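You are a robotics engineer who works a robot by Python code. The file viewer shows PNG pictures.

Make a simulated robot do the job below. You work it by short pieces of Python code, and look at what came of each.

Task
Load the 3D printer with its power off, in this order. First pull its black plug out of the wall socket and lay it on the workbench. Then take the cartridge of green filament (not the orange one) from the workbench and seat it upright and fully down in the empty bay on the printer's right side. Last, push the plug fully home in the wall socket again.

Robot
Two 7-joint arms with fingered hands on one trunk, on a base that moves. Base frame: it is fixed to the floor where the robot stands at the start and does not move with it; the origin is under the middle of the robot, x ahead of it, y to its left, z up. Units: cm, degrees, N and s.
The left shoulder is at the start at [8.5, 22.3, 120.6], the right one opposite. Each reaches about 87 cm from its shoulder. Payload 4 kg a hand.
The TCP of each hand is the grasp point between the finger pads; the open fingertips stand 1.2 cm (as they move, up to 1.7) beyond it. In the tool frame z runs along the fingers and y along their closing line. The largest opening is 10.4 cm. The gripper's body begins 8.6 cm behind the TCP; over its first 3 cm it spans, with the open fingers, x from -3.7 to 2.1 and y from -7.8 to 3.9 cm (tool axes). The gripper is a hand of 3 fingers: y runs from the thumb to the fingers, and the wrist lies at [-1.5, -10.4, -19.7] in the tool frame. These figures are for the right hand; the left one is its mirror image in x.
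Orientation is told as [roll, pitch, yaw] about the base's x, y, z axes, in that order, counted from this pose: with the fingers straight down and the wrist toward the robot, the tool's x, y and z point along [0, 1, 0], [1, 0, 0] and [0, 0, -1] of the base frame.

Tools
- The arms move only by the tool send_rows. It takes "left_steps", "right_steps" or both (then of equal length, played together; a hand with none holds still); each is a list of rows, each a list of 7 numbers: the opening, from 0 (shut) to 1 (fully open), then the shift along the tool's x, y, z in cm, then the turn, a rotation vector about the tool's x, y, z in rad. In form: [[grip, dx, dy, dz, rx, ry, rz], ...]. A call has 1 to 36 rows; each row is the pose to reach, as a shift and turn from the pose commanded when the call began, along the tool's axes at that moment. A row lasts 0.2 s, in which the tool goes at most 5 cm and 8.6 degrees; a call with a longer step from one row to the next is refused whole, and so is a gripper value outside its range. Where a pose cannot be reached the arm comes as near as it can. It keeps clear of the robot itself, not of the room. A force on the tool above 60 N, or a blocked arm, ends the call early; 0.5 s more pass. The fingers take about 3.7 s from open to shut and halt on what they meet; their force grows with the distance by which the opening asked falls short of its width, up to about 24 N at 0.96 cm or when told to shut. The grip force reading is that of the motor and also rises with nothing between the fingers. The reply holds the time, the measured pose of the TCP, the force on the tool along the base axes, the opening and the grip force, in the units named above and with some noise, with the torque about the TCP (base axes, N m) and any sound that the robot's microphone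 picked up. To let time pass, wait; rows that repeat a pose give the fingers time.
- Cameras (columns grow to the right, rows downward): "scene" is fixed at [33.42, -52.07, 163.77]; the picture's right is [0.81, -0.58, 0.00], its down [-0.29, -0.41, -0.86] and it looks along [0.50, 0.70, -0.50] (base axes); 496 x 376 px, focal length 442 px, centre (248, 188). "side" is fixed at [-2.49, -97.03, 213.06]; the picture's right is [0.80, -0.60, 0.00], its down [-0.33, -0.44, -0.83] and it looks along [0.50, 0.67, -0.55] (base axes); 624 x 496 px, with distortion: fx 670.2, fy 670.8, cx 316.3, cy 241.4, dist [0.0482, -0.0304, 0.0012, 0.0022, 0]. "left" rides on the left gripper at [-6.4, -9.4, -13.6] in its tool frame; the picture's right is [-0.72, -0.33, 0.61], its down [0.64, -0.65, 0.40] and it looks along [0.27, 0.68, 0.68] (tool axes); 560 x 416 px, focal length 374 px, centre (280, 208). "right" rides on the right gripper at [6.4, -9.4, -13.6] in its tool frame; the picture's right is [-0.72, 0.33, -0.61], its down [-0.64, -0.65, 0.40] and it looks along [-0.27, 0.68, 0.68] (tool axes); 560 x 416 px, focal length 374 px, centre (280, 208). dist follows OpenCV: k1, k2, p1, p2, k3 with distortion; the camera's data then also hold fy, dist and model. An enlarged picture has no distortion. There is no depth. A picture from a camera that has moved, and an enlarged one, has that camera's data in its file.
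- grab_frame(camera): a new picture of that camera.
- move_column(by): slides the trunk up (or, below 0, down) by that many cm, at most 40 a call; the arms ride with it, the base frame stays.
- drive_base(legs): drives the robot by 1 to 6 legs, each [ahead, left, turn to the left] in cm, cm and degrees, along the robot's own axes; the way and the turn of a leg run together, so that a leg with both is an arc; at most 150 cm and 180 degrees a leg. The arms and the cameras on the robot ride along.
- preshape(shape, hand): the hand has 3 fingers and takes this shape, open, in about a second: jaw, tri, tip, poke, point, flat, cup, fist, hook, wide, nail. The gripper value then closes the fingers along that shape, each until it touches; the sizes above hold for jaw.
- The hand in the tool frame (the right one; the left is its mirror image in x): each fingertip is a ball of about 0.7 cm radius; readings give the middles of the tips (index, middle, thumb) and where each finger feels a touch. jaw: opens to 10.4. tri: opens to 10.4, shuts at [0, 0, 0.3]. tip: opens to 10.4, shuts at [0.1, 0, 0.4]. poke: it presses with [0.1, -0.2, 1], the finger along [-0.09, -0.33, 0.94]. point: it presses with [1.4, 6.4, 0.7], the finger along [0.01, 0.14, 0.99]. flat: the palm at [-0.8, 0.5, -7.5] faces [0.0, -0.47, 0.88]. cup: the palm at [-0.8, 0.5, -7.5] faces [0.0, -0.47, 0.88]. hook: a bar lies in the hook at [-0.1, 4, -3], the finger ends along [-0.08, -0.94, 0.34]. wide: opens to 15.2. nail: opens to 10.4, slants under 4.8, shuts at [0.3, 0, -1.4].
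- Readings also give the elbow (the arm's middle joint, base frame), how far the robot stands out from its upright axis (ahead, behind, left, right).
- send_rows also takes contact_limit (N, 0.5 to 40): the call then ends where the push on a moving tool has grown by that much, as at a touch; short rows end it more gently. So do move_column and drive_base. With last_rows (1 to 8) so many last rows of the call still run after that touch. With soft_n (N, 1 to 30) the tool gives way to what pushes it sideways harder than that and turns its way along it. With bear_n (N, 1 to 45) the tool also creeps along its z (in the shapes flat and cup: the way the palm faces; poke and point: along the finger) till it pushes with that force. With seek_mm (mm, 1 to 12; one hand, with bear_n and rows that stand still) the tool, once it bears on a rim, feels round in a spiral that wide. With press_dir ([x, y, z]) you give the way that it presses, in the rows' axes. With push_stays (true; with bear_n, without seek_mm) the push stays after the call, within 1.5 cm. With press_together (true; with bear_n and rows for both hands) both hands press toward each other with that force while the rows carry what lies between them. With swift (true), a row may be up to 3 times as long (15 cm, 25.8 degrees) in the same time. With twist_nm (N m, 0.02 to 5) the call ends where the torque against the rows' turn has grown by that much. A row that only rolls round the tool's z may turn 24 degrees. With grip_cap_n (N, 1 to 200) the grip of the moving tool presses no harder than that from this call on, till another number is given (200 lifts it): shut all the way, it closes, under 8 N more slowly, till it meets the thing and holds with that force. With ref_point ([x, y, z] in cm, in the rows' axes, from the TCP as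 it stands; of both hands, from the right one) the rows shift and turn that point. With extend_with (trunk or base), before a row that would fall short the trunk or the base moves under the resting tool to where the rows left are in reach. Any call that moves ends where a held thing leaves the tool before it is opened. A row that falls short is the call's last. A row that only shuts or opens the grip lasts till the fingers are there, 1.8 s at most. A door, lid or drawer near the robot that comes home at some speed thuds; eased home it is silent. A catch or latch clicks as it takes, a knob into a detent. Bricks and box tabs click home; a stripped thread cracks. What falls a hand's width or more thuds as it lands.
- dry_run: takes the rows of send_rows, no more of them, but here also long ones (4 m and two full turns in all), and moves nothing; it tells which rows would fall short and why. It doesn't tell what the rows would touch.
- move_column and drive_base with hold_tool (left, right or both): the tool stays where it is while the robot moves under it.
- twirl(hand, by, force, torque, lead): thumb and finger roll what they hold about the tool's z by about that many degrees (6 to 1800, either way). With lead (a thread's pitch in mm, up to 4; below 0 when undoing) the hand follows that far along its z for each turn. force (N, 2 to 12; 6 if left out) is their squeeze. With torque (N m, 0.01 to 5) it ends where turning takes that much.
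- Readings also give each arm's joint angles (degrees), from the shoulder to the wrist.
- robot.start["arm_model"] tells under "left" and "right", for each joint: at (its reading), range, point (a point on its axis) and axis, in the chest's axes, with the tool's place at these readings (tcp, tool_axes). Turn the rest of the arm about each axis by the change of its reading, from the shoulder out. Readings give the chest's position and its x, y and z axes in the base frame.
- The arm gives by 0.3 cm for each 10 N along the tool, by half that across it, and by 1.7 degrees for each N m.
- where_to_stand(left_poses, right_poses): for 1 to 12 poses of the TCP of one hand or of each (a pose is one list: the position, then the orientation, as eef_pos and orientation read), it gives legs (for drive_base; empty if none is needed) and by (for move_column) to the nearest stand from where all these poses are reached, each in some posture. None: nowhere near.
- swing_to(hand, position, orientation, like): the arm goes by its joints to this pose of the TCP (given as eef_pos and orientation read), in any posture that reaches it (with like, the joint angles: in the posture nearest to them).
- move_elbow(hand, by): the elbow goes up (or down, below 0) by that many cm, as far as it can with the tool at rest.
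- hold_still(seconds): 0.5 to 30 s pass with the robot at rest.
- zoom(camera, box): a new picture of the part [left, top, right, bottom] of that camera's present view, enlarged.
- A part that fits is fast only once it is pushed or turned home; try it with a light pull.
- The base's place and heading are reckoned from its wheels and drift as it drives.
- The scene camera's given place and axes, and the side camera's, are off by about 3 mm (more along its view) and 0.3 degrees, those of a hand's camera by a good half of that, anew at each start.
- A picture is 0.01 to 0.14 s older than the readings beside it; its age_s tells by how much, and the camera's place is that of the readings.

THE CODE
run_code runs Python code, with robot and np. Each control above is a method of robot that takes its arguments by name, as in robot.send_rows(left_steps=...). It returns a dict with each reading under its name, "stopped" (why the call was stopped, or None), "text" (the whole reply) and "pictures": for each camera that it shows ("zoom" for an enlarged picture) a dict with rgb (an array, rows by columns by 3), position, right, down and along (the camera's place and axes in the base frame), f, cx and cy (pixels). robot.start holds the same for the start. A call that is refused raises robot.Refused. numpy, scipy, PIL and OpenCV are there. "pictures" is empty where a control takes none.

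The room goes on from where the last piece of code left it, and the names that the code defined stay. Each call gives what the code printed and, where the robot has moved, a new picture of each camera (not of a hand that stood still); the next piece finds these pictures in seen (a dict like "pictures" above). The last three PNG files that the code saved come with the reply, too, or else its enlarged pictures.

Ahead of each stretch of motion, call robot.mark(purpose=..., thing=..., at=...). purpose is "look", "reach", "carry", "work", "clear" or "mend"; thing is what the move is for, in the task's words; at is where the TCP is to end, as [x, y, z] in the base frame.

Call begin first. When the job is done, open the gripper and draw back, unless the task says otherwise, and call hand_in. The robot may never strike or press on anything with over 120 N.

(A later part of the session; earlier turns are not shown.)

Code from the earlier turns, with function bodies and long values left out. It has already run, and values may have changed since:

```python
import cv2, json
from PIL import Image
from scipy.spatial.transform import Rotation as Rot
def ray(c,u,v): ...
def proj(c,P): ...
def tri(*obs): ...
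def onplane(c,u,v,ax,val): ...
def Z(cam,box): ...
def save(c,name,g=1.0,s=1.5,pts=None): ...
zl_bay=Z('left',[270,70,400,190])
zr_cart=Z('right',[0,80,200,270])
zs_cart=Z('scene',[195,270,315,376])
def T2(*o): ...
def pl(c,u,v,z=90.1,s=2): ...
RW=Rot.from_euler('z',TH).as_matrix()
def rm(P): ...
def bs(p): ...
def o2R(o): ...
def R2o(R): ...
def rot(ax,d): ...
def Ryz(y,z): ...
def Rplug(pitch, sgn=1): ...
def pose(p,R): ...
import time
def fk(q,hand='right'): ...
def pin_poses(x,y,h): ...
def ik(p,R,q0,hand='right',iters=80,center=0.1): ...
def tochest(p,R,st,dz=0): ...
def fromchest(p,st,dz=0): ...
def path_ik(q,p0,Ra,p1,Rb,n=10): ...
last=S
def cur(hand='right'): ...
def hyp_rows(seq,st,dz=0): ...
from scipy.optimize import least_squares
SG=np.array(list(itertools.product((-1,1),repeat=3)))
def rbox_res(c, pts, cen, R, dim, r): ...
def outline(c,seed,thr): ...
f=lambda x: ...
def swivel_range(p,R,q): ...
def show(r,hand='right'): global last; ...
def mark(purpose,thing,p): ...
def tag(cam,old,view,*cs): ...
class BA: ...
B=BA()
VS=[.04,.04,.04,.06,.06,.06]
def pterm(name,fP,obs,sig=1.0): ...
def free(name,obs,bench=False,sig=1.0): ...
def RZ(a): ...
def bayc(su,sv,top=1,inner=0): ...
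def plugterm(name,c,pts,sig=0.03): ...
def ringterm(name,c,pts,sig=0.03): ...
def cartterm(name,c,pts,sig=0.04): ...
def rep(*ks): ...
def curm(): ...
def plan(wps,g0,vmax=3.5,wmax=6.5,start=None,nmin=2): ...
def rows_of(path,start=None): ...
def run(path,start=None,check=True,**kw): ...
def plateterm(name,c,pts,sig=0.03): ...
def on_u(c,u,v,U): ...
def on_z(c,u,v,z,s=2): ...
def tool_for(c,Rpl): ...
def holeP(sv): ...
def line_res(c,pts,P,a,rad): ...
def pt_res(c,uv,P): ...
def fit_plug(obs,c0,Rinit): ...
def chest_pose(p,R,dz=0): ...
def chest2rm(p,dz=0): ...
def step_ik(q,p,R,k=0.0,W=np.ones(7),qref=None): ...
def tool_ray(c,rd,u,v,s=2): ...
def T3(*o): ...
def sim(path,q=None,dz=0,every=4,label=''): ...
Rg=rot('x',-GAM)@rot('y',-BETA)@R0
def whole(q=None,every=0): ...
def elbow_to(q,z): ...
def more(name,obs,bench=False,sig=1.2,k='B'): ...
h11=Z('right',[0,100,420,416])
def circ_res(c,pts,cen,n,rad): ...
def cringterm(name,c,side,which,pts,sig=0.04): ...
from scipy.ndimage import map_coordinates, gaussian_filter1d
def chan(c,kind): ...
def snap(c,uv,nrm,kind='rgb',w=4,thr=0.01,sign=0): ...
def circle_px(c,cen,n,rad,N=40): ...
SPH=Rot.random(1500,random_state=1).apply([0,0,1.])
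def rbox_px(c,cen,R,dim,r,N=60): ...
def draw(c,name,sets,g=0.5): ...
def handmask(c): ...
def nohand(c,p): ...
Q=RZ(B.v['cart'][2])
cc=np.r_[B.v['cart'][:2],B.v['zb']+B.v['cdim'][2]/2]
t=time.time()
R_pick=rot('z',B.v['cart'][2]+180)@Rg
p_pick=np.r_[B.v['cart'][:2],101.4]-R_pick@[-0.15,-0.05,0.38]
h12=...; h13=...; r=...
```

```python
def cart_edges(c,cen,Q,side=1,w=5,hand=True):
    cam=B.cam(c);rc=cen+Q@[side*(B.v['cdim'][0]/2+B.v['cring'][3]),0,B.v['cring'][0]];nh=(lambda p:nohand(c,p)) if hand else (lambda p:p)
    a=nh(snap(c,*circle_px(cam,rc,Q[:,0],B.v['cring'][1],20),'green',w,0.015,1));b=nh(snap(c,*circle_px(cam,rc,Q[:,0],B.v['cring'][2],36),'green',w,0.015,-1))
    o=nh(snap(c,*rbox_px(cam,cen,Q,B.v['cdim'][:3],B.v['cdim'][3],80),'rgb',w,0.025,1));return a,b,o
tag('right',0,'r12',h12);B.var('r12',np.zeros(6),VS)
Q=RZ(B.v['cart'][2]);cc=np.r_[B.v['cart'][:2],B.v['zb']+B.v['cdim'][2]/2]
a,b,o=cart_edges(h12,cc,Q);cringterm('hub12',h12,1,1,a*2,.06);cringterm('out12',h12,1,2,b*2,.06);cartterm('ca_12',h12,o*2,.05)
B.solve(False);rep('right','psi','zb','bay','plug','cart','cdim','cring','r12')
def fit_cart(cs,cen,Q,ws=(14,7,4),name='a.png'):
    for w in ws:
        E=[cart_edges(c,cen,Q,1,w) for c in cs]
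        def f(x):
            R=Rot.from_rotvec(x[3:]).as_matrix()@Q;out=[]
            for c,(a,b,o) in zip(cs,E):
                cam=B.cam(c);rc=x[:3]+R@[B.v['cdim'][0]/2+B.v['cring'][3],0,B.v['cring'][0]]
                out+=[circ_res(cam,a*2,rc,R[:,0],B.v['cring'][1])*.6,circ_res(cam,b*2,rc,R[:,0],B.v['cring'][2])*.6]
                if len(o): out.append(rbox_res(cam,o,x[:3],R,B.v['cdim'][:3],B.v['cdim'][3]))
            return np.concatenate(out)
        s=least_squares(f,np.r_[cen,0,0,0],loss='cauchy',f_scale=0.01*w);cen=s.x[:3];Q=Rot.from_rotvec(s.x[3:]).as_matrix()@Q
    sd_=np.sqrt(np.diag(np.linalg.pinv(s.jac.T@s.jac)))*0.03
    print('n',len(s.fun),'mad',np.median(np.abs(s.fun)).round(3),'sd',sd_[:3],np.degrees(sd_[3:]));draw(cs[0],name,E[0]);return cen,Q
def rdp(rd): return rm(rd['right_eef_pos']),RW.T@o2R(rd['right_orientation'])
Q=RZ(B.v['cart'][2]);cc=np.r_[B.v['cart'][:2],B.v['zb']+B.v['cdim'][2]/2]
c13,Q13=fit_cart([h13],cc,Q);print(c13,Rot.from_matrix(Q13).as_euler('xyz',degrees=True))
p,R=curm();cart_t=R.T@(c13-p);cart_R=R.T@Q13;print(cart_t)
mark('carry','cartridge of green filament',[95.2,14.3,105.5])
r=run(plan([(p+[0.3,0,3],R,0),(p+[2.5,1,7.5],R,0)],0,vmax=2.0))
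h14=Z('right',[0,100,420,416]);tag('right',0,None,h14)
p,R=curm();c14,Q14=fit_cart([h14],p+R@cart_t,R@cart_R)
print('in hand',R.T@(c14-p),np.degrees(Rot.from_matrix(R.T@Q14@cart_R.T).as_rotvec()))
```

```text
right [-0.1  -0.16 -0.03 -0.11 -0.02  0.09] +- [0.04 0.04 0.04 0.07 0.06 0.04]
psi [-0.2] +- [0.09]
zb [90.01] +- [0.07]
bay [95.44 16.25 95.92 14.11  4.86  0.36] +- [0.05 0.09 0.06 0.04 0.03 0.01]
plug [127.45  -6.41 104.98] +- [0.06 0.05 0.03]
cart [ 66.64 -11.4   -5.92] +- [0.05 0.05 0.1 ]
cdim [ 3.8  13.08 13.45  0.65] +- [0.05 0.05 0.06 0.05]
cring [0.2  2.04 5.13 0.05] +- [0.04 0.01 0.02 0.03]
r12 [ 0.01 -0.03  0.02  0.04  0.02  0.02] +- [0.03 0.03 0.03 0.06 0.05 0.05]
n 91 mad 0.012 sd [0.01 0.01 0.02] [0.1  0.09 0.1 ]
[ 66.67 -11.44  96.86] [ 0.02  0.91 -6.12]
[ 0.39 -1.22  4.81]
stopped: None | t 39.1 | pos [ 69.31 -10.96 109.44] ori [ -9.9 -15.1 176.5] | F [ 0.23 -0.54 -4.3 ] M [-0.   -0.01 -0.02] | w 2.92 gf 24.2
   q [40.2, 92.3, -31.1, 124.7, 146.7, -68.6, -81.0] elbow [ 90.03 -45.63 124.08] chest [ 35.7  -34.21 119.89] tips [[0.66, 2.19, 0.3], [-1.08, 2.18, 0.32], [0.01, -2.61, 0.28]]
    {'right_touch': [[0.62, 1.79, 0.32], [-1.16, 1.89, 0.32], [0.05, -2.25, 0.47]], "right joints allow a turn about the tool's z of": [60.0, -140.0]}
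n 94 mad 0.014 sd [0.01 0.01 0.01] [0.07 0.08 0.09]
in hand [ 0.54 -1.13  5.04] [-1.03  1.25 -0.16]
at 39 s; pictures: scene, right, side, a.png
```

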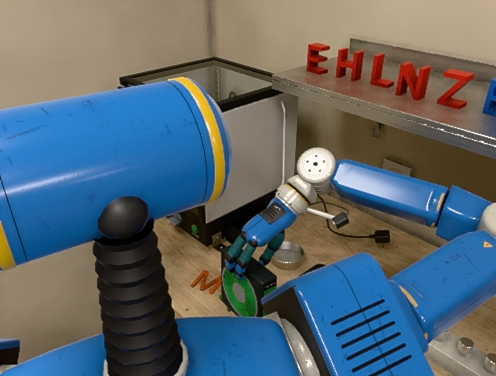

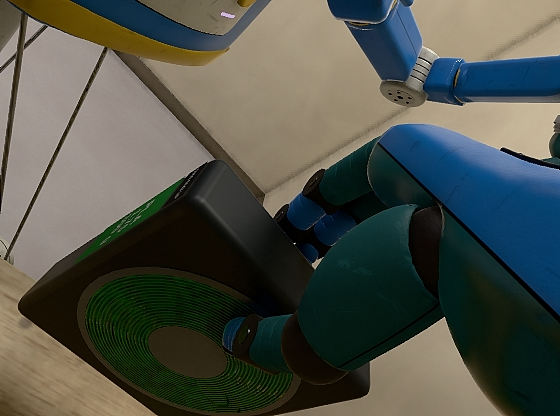

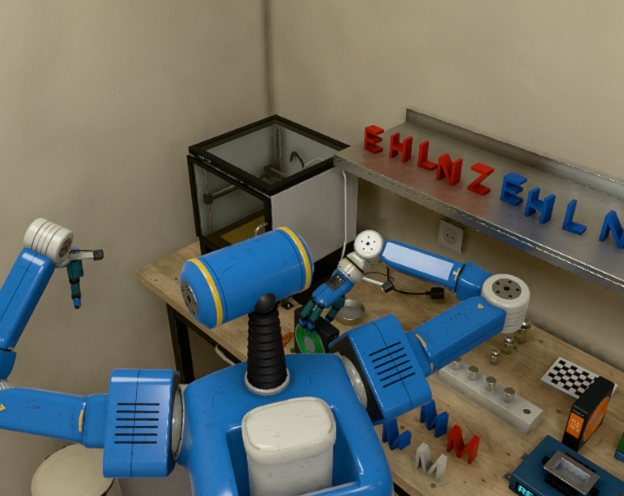

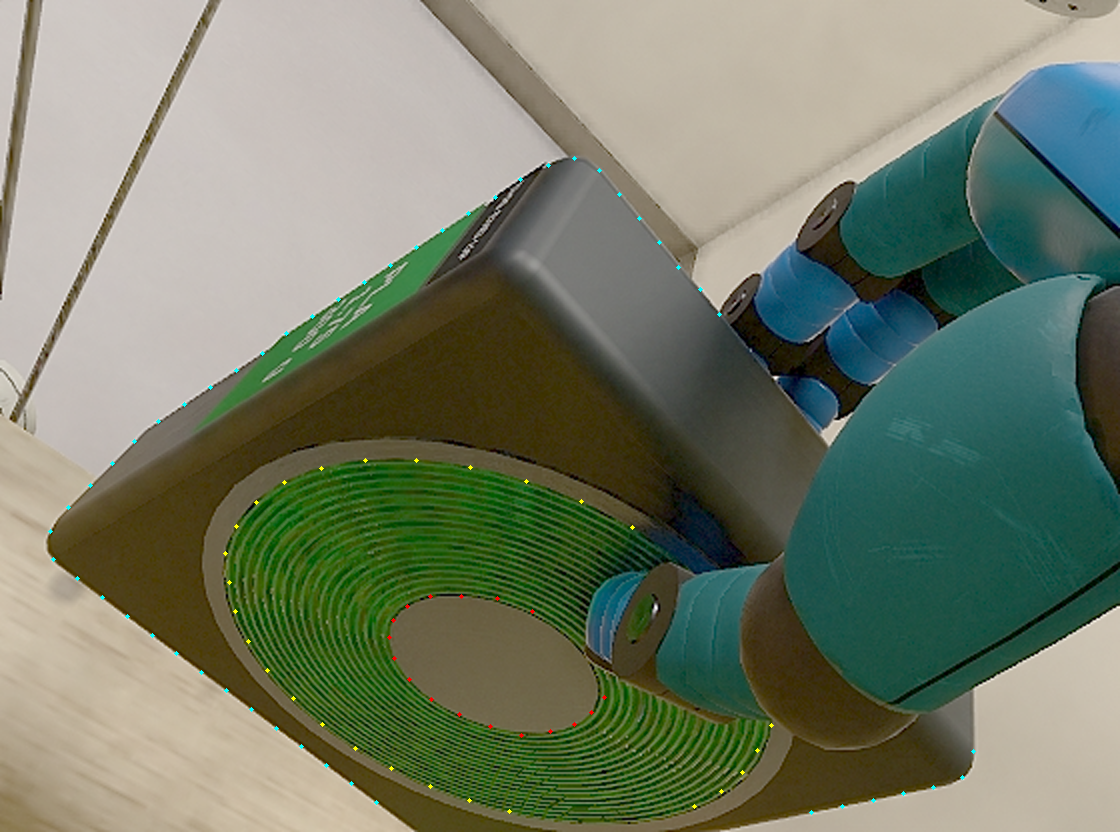

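```python
def cam_tool(c):
    return np.array([c['right'],c['down'],c['along']]).T,c['position']
p,R=curm();cart_t=R.T@(c14-p);cart_R=R.T@Q14
HC=B.v['cdim'][2];BAY=B.v['bay'].copy();PSI=B.v['psi'][0]
def cart_tool(bottom,theta,yaw=-90):
    Q=rot('z',PSI)@rot('x',theta)@rot('z',yaw);R=Q@cart_R.T
    return np.array(bottom)+Q[:,2]*HC/2-R@cart_t,R
path=plan([(*cart_tool([83,1,98],3,-52),0),(*cart_tool([93.5,11.5,97.6],9,-87),0),(*cart_tool([BAY[0],BAY[1]-0.25,97.1],10),0)],0,vmax=3.0,wmax=6.5)
print(len(path),'max v of cartridge',max(((p+R@cart_t)+(SG*B.v['cdim'][:3]/2)@(R@cart_R).T)[:,1].max() for p,R,g in path),'knuckle',(path[-1][0]+path[-1][1]@[-1,4.6,-3.9])[1]+1.0,'wall',BAY[1]+BAY[4]/2)
sim(path,every=4)
r=run(path)
h15=Z('right',[0,100,420,416]);tag('right',0,None,h15)
p,R=curm();c15,Q15=fit_cart([h15],p+R@cart_t,R@cart_R)
print('in hand',R.T@(c15-p),np.degrees(Rot.from_matrix(R.T@Q15@cart_R.T).as_rotvec()))
print('bottom',c15-Q15[:,2]*HC/2,Rot.from_matrix(Q15@rot('z',90)).as_euler('xyz',degrees=True))
zs15=Z('scene',[195,150,315,255]);tag('scene',1,None,zs15);save(zs15,'b.png',0.5,2)
```

```text
16 max v of cartridge 17.893294654798318 knuckle 17.593623576520514 wall 18.678192195290602
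 3 [ 40.  95. -32. 119. 143. -57. -73.] tcp [ 75.  -6. 110.] el [ 90. -47. 125.] wr [ 88. -15. 126.] minz 123.9
 7 [ 45.  94. -39. 114. 127. -43. -51.] tcp [ 83.  -0. 110.] el [ 90. -46. 125.] wr [ 90. -13. 126.] minz 123.9
 11 [ 55.  89. -50. 107.  98. -31. -16.] tcp [ 90.   6. 110.] el [ 91. -42. 124.] wr [ 92. -10. 124.] minz 123.9
 15 [ 62.  76. -55.  94.  74. -33.   7.] tcp [ 95.  14. 109.] el [ 91. -35. 122.] wr [ 93.  -3. 123.] minz 121.8
stopped: None | t 43.1 | pos [ 94.83  14.04 108.62] ori [-11.6 -22.7  92.8] | F [-0.65  0.39 -4.  ] M [-0.02  0.01  0.  ] | w 2.92 gf 24.1
   q [60.9, 76.5, -54.2, 94.6, 74.4, -33.0, 6.9] elbow [ 91.14 -35.83 121.47] chest [ 35.69 -34.17 119.93] tips [[0.66, 2.19, 0.3], [-1.08, 2.18, 0.32], [0.01, -2.61, 0.28]]
    {'right_touch': [[0.7, 1.65, 0.3], [-1.1, 1.75, 0.32], [-0.01, -2.16, 0.37]], "right joints allow a turn about the tool's z of": [180.0, 0.0]}
n 81 mad 0.014 sd [0.02 0.02 0.02] [0.12 0.13 0.14]
in hand [ 0.53 -1.15  5.  ] [-0.15  0.55  0.16]
bottom [95.23 16.11 96.94] [10.06  0.3   0.5 ]
at 43 s; pictures: scene, right, side, a.png, b.png
```

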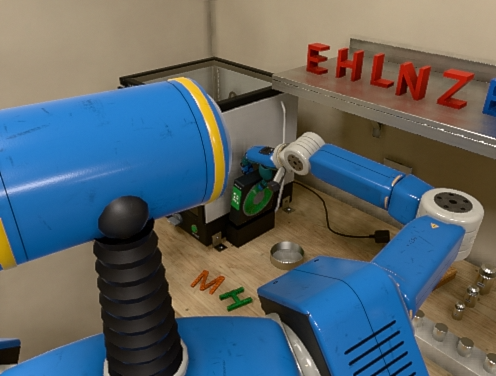

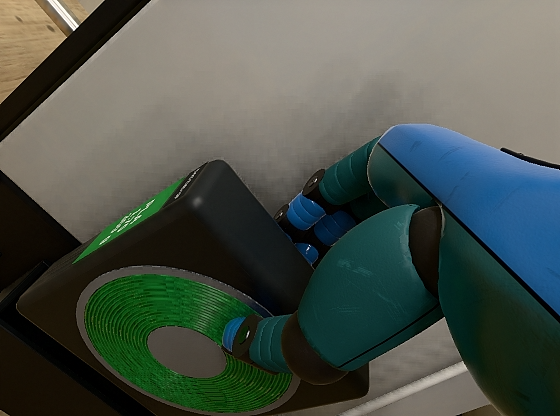

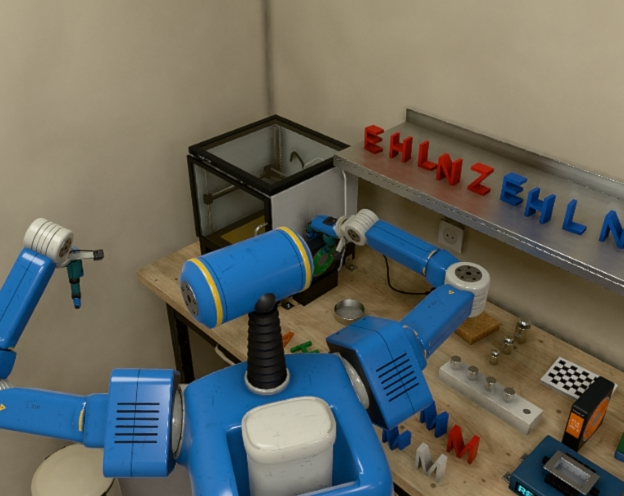

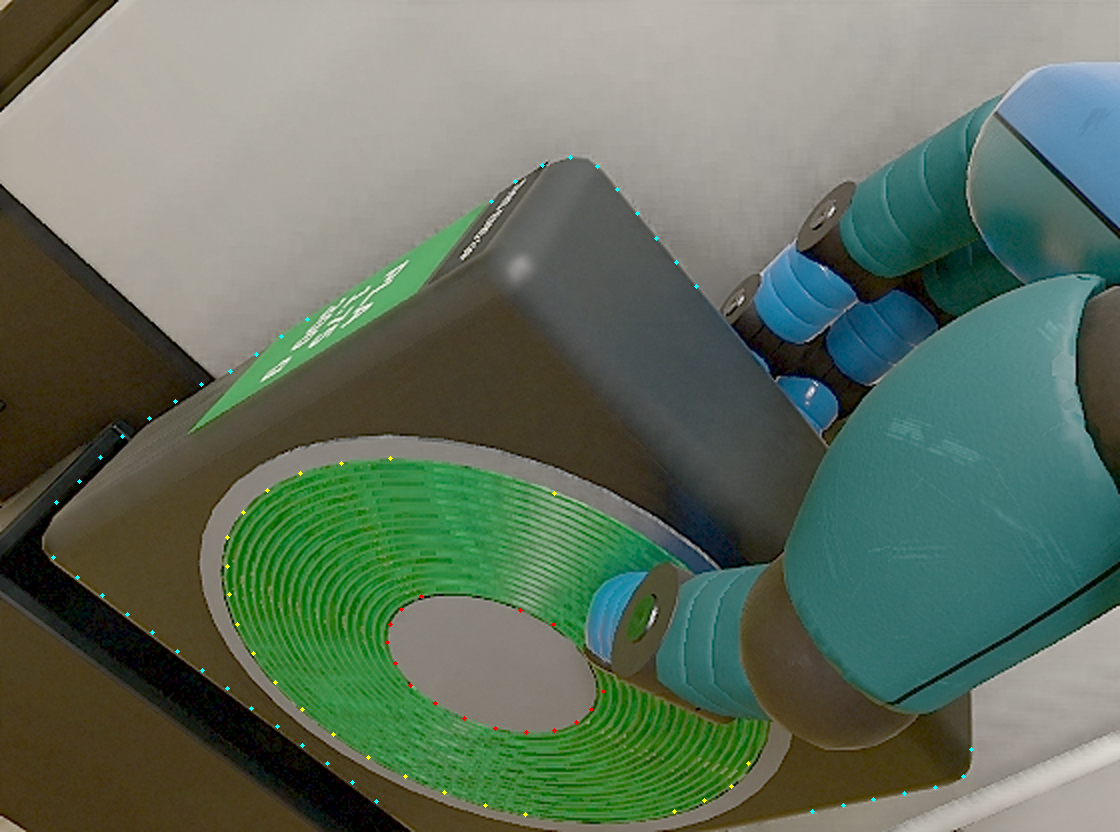

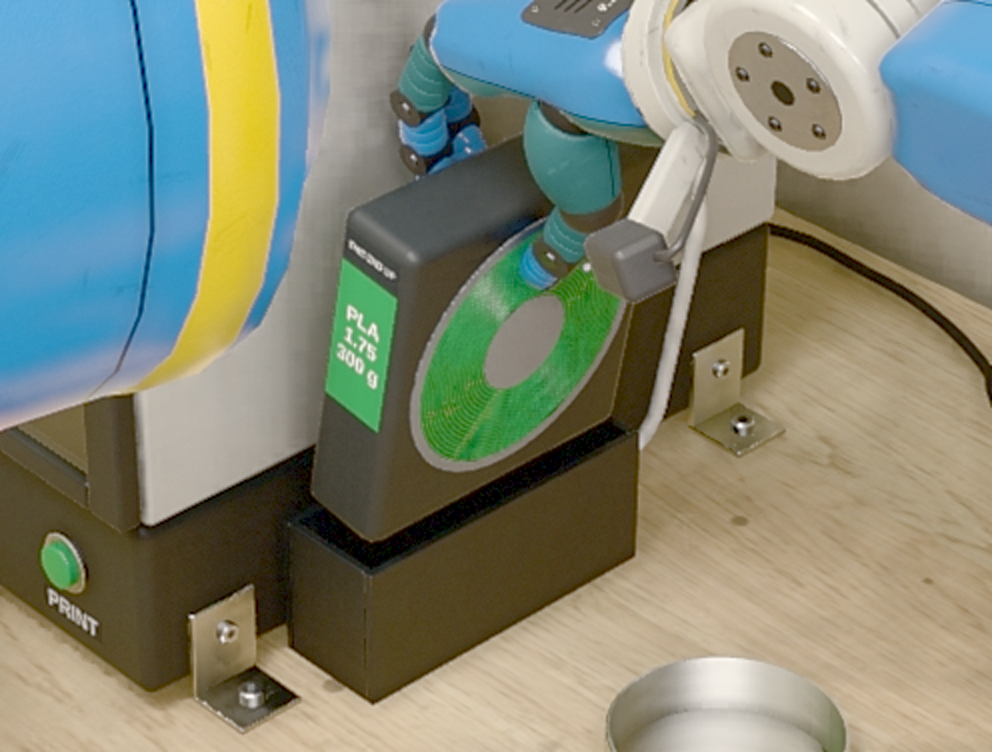

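```python
def bay_px(c,inner,N=12):
    Cn=[bayc(a,b,1,inner)(B.v) for a,b in ((1,1),(1,-1),(-1,-1),(-1,1),(1,1))]
    return np.concatenate([proj(B.cam(c),np.linspace(Cn[i],Cn[i+1],N if i%2 else 4,endpoint=False)@RW.T) for i in range(4)])
h15b=Z('right',[0,235,170,400]);tag('right',0,None,h15b)
zs15b=Z('scene',[220,165,300,250]);tag('scene',1,None,zs15b)
print(h15['position'],h15b['position'],h15['along'],h15b['along'])
for c,n in ((h15b,'a.png'),(zs15b,'b.png')):
    draw(c,n,[bay_px(c,1),bay_px(c,0),rbox_px(B.cam(c),c15,Q15,B.v['cdim'][:3],B.v['cdim'][3],80)[0]],0.4)
```

```text
[ 85.65  12.22 115.99] [ 85.65  12.22 115.99] [ 0.24  0.92 -0.3 ] [ 0.24  0.92 -0.3 ]
at 43 s; pictures: a.png, b.png
```

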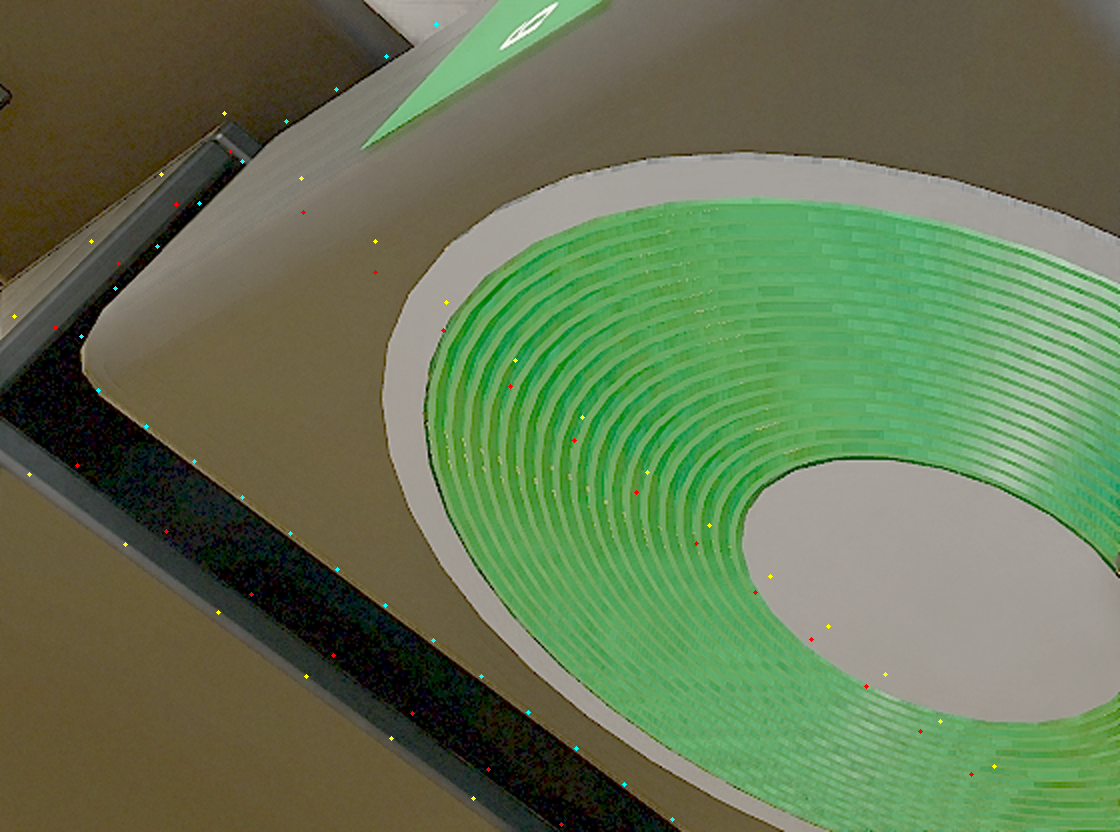

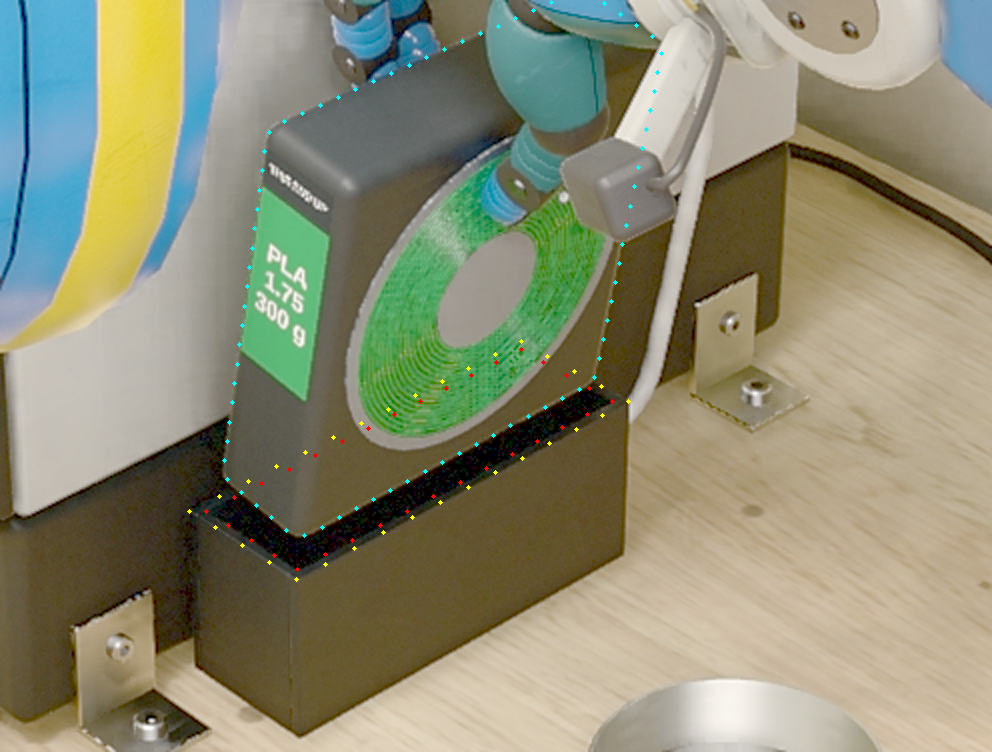

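```python
p,R=curm();cart_t=R.T@(c15-p);cart_R=R.T@Q15
U=BAY[0]
path=[(*cart_tool([u,v,z],10),0) for u,v,z in [(U-0.08,16.16,96.8),(U,16.2,96.55),(U,16.2,96.2),(U,16.2,95.85),(U,16.21,95.5),(U,16.25,95.15),(U,16.29,94.8),(U,16.33,94.5),(U,16.36,94.25),(U,16.38,94.05),(U,16.39,93.9)]]
mark('carry','cartridge of green filament',path[-1][0])
r=run(path,contact_limit=2.5)
h16=Z('right',[0,100,420,416]);tag('right',0,None,h16)
p,R=curm();c16,Q16=fit_cart([h16],p+R@cart_t,R@cart_R,ws=(7,4))
print('in hand',R.T@(c16-p),np.degrees(Rot.from_matrix(R.T@Q16@cart_R.T).as_rotvec()))
print('bottom',c16-Q16[:,2]*HC/2,Rot.from_matrix(Q16@rot('z',90)).as_euler('xyz',degrees=True))
zs16=Z('scene',[220,165,300,250]);tag('scene',1,None,zs16);save(zs16,'b.png',0.45,2)
```

```text
stopped: None | t 45.6 | pos [ 94.8   14.21 105.71] ori [-11.6 -22.9  91.7] | F [ 0.12  0.89 -4.3 ] M [-0.03  0.01  0.  ] | w 2.95 gf 23.6
   q [58.2, 74.8, -54.7, 94.6, 68.2, -30.9, 11.3] elbow [ 91.32 -35.56 120.15] chest [ 35.69 -34.17 119.93] tips [[0.47, 2.08, 0.41], [-1.16, 2.21, 0.33], [-0.12, -2.69, 0.24]]
    {'right_touch': [[0.5, 1.72, 0.27], [-1.11, 1.76, 0.26], [0.0, -2.18, 0.42]], "right joints allow a turn about the tool's z of": [180.0, 0.0]}
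n 66 mad 0.018 sd [0.01 0.02 0.02] [0.14 0.09 0.17]
in hand [ 0.48 -1.    4.92] [-0.39 -0.69 -0.58]
bottom [95.36 16.45 94.18] [10.56 -0.57 -0.26]
at 46 s; pictures: scene, right, side, a.png, b.png
```

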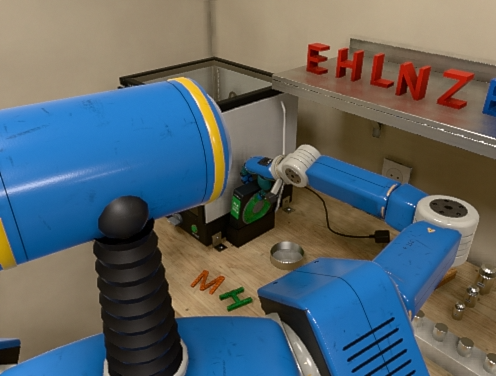

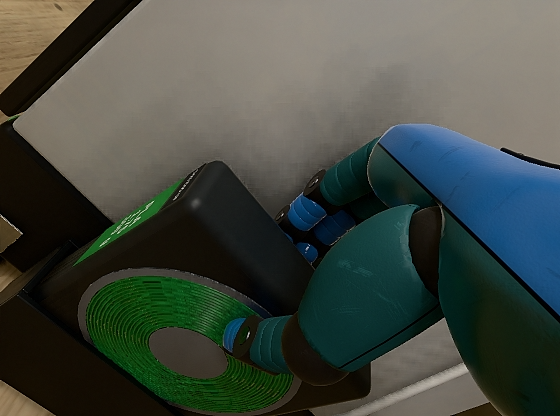

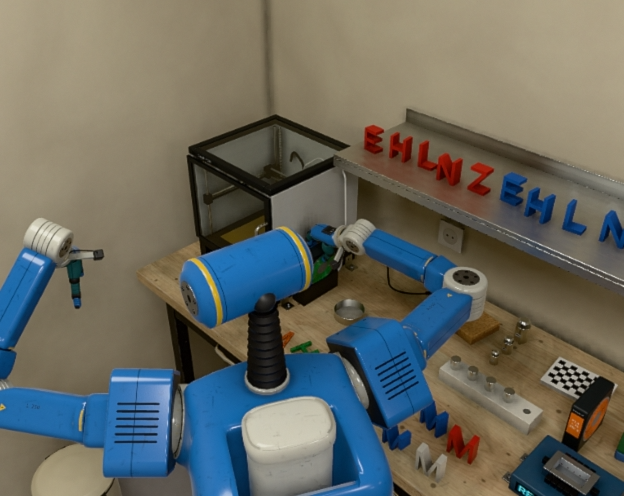

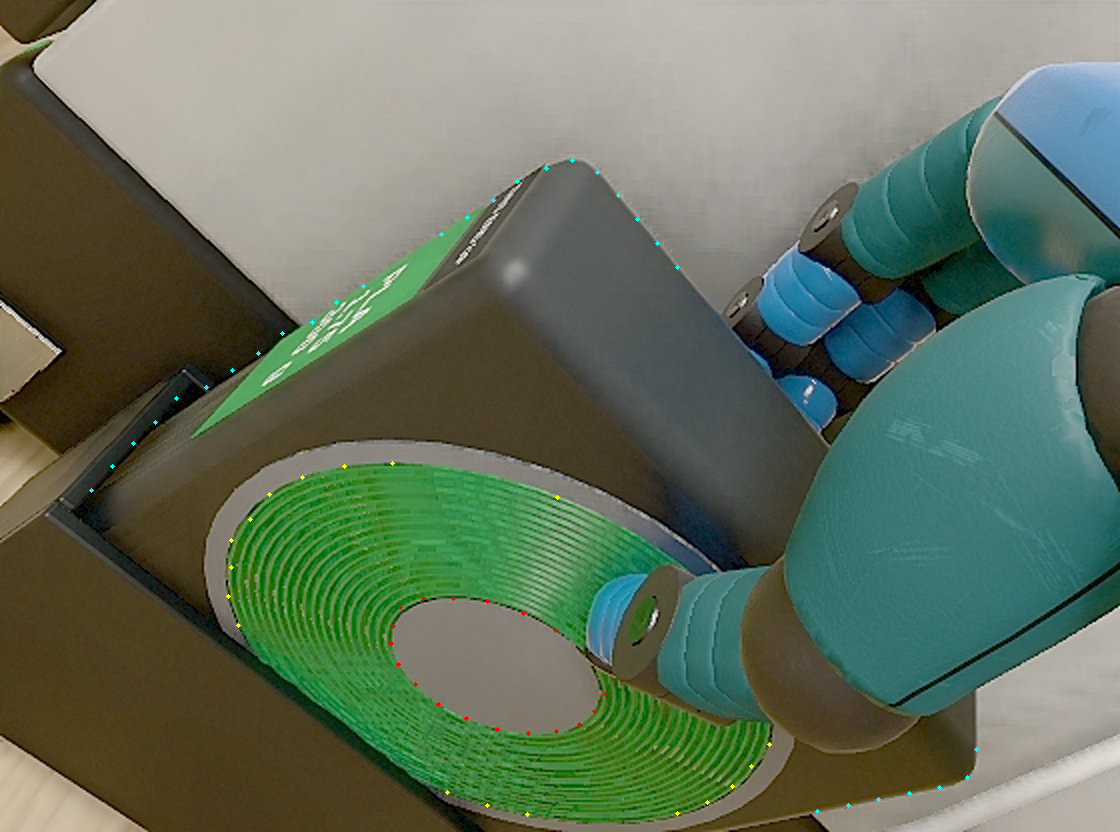

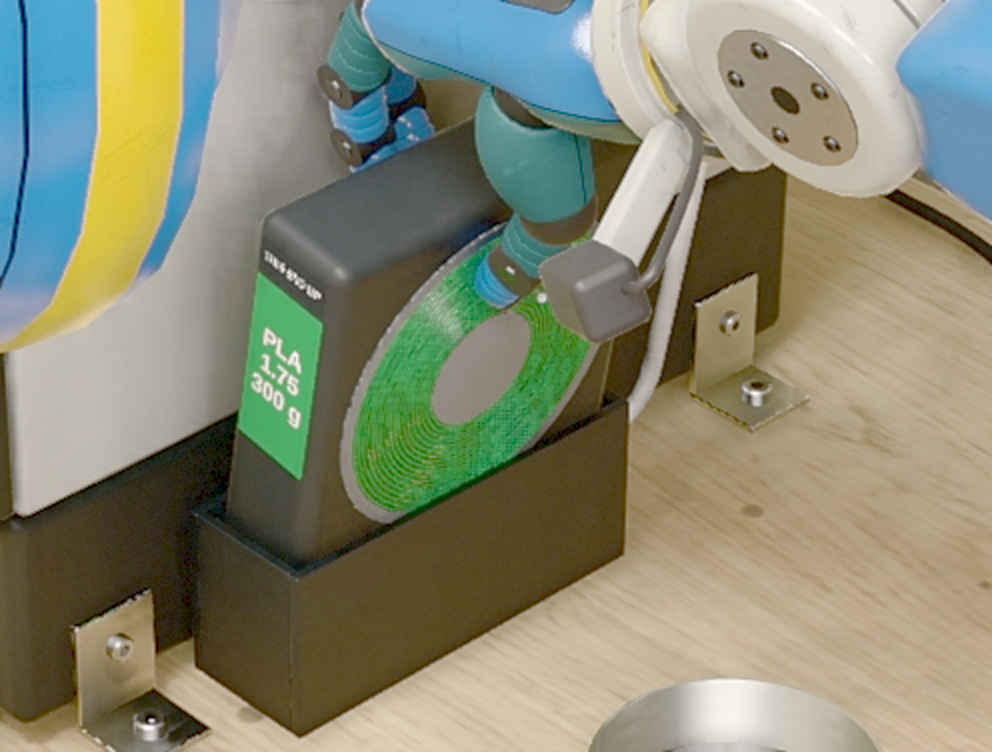

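```python
p,R=curm()
mark('carry','cartridge of green filament',p+[0,0.1,-1.0])
path=[(p+[0,dv,dz],rot('x',a)@R,g) for g,a,dv,dz in [(0.31,0,0,0),(0.34,0,0,0),(0.37,0.5,0,-0.1),(0.385,2,0,-0.3),(0.40,4,0.03,-0.55),(0.415,6,0.07,-0.8),(0.43,7,0.1,-1.0)]]
r=run(path)
h17=Z('right',[0,100,420,416]);tag('right',0,None,h17);save(h17,'a.png',0.5,2)
zs17=Z('scene',[220,165,300,250]);tag('scene',1,None,zs17);save(zs17,'b.png',0.45,2)
```

```text
stopped: None | t 47.8 | pos [ 94.83  14.4  104.71] ori [-12.2 -29.7  91.8] | F [ 0.4  -1.47  0.1 ] M [0.   0.01 0.02] | w 4.52 gf 0.1
   q [51.3, 74.7, -51.2, 96.4, 57.6, -22.7, 19.0] elbow [ 91.22 -36.84 118.26] chest [ 35.65 -34.26 119.98] tips [[0.67, 3.05, 0.37], [-1.05, 3.0, 0.39], [0.0, -3.04, 0.31]]
    {"right joints allow a turn about the tool's z of": [130.0, 0.0]}
at 48 s; pictures: scene, right, side, a.png, b.png
```

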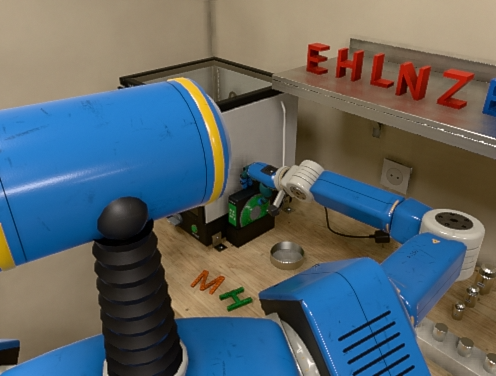

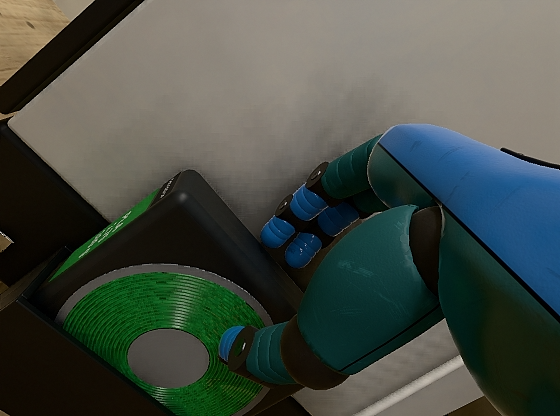

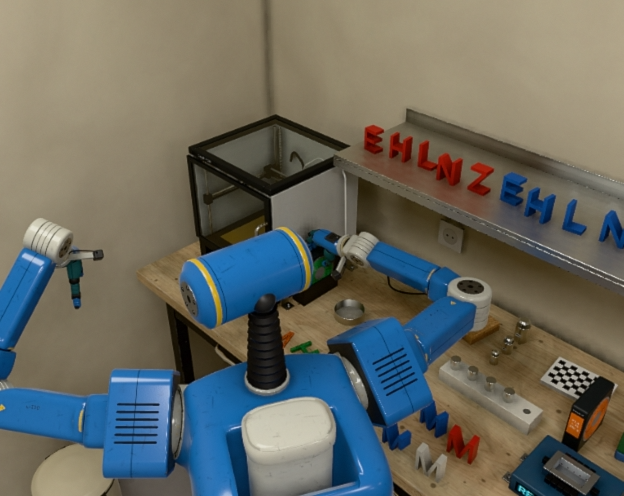

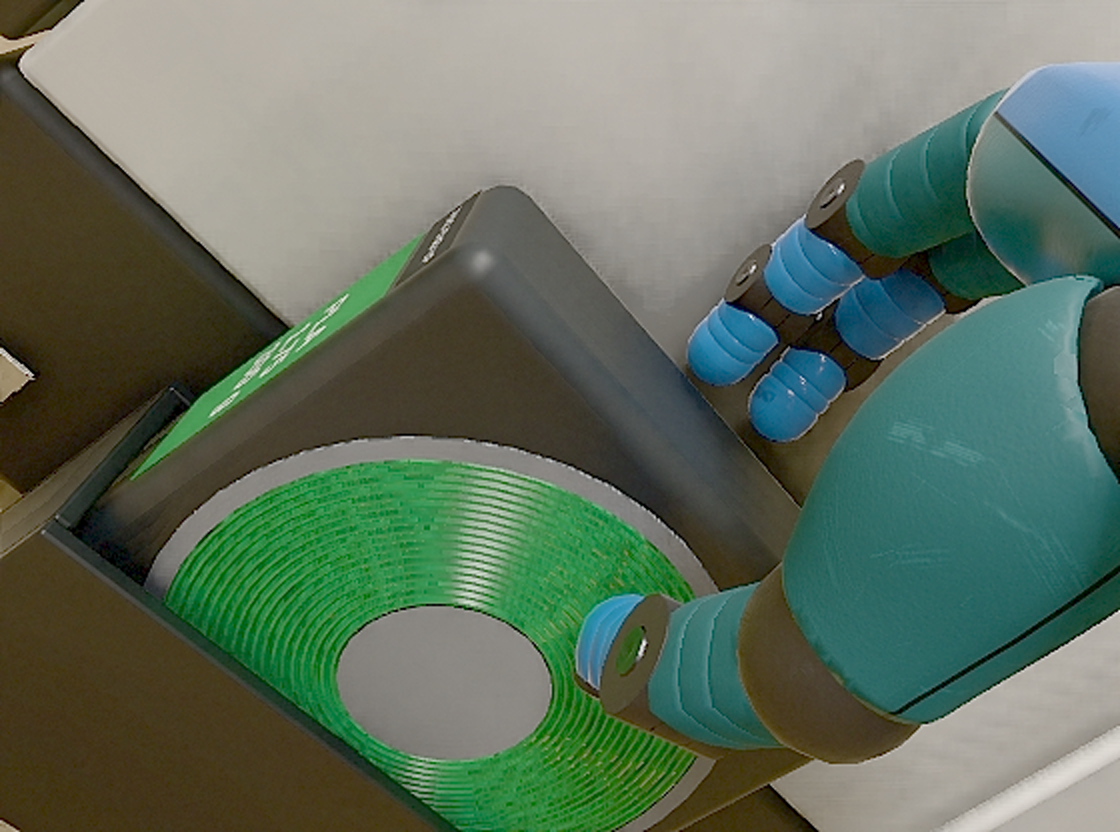

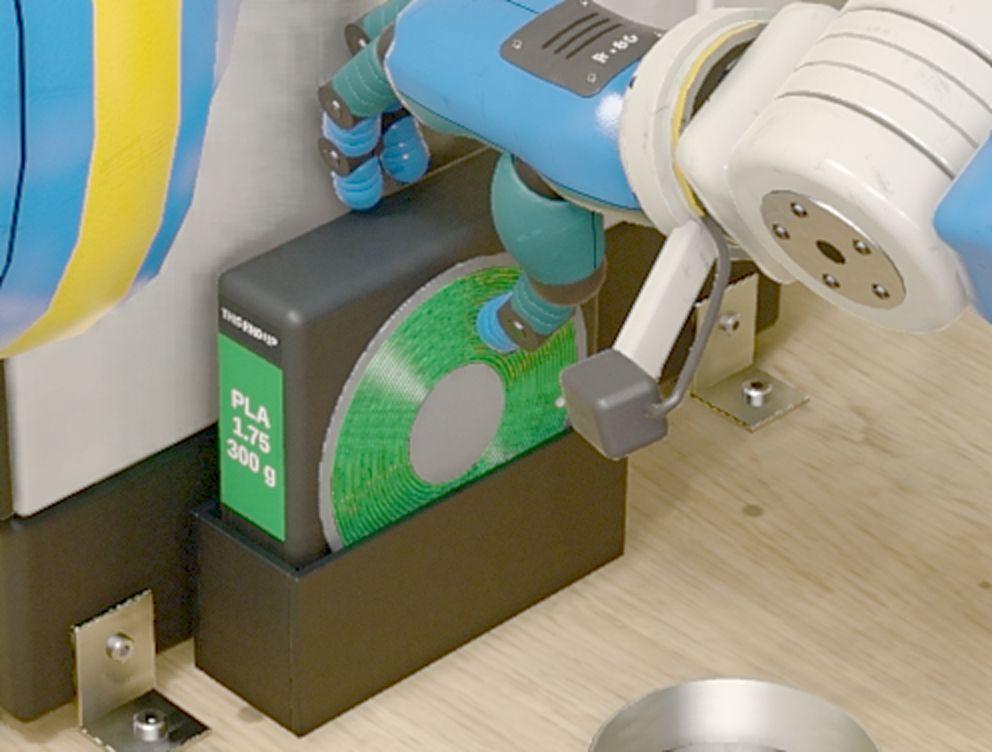

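```python
Qb=rot('z',-90)
hub=T3((h17,444,683),(zs17,457,424));print(hub)
c0=hub[0]-Qb@[1.95,0,B.v['cring'][0]]
c17,Q17=fit_cart([h17,zs17],c0,Qb,ws=(10,6,4))
print('bottom',c17-Q17[:,2]*HC/2,'top',c17+Q17[:,2]*HC/2,Rot.from_matrix(Q17@rot('z',90)).as_euler('xyz',degrees=True))
o,d=ray(B.cam(zl_bay),518/2,397/2);o,d=rm(o),rm(d);print('floor ring',o+d*(BAY[0]-o[0])/d[0],[o+d*(z-o[2])/d[2] for z in (90.4,90.6)])
p,R=curm();print('tips',[p+R@np.array(t) for t in last['right_fingertips']])
```

```text
(array([95.58, 14.49, 97.9 ]), [0.03, 0.03])
n 51 mad 0.019 sd [0.02 0.04 0.02] [0.37 0.15 0.27]
bottom [95.5  16.32 91.26] top [ 95.42  16.01 104.71] [ 1.32 -0.33 -0.51]
floor ring [95.44 16.27 91.22] [array([96.38, 16.18, 90.4 ]), array([96.15, 16.2 , 90.6 ])]
tips [array([ 94.16,  17.28, 105.78]), array([ 95.86,  17.12, 106.06]), array([ 94.98,  11.92, 102.94])]
at 48 s; pictures: a.png
```

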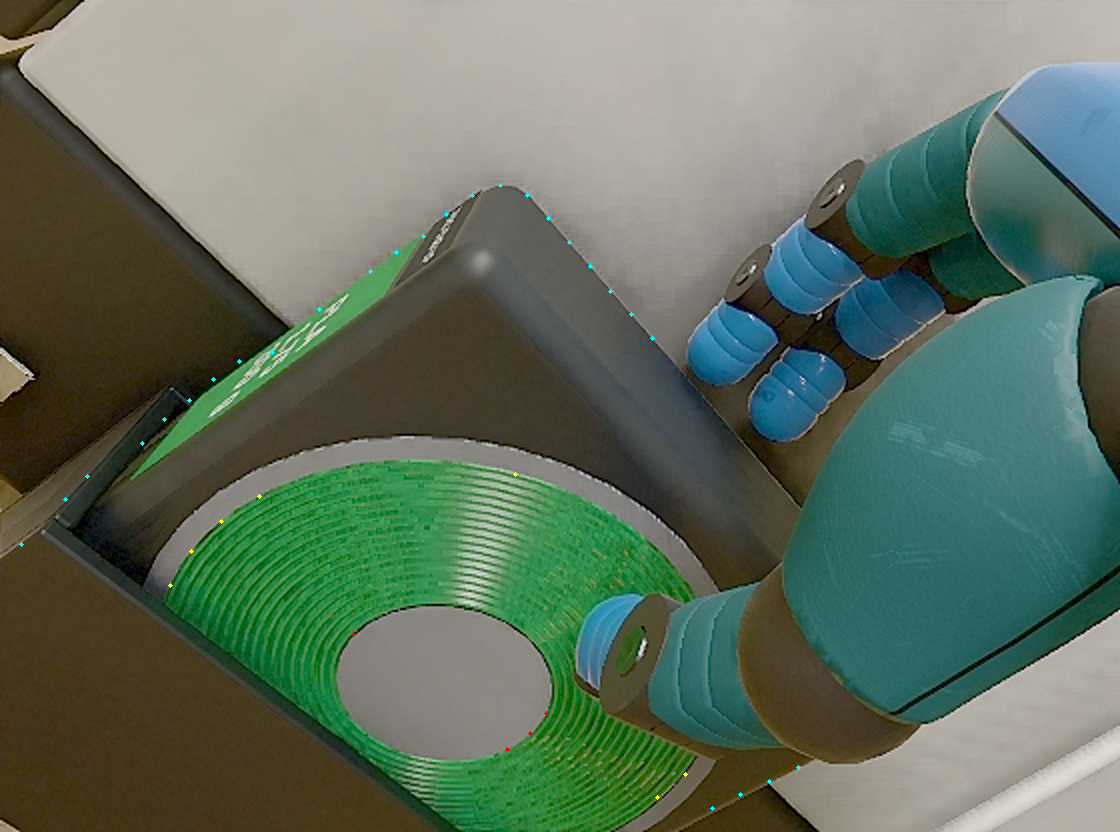

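```python
p,R=curm()
mark('work','cartridge of green filament',p+[0.6,-0.9,-0.8])
path=[(p+d,R,0.43) for d in ([0.25,-0.4,0],[0.6,-0.9,-0.05])]+[(p+[0.6,-0.9,-z],R,0.43) for z in np.arange(0.25,1.9,0.15)]
r=run(path,contact_limit=16)
print(r['text'])
p,R=curm();print('tips',[p+R@np.array(t) for t in last['right_fingertips']])
h18=Z('right',[0,100,420,416]);tag('right',0,None,h18);save(h18,'a.png',0.5,2)
zs18=Z('scene',[220,165,300,250]);tag('scene',1,None,zs18);save(zs18,'b.png',0.45,2)
```

```text
stopped: None | t 51.6 | pos [ 95.31  13.47 104.12] ori [-12.4 -31.1  91.9] | F [ 1.69 -1.64 13.3 ] M [ 0.44  0.1  -0.02] | w 4.68 gf 0.0
   q [48.6, 75.5, -50.2, 96.7, 56.2, -19.9, 19.6] elbow [ 91.25 -37.73 117.5 ] chest [ 35.3  -34.52 119.82] tips [[0.5, 3.21, 0.42], [-1.05, 3.0, 0.39], [0.0, -3.04, 0.31]]
    {'right_touch': [[0.88, 3.38, 1.17], None, None], "right joints allow a turn about the tool's z of": [130.0, 0.0]}
time_s: 51.6
left_eef_pos: [26.76, 30.38, 121.3]
left_orientation: [-0.1, 0.1, 69.2]
left_ft_force: [-0.4, -0.4, 0.7]
left_wrist_torque: [0.0, -0.01, -0.01]
left_width: 10.35
left_gripper_force: 0.1
left_shape: jaw
left_fingertips: [[-0.6, 5.9, 0.36], [1.16, 6.0, 0.37], [0.03, -5.92, 0.16]]
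left_joint angles: [46.5, 74.2, -0.8, 113.5, 75.2, -104.3, 35.7]
left_elbow: [0.73, 10.53, 119.29]
right_eef_pos: [92.6, 26.28, 104.12]
right_orientation: [-12.4, -31.1, 99.7]
right_ft_force: [1.9, -1.4, 13.3]
right_wrist_torque: [0.42, 0.16, -0.02]
right_width: 4.68
right_gripper_force: 0.0
right_shape: jaw
right_fingertips: [[0.5, 3.21, 0.42], [-1.05, 3.0, 0.39], [0.0, -3.04, 0.31]]
right_touch: [[0.88, 3.38, 1.17], -, -]
right_joint angles: [48.6, 75.5, -50.2, 96.7, 56.2, -19.9, 19.6]
right_elbow: [95.53, -25.0, 117.5]
right joints allow a turn about the tool's z of: [130.0, 0.0]
trunk travel left (down, up): [-61.5, 32.5]
robot x, y, heading: [39.95, -29.73, 69.2]
stands out: [75.2, 34.7, 58.8, 57.1]
chest position: [39.66, -29.41, 119.82]
chest axes: [[0.3575, 0.9339, 0.0004], [-0.9339, 0.3575, -0.0005], [-0.0006, -0.0001, 1.0]]
tips [array([ 94.81,  16.47, 105.33]), array([ 96.33,  16.15, 105.54]), array([ 95.46,  11.03, 102.29])]
at 52 s; pictures: scene, right, side, a.png, b.png
```

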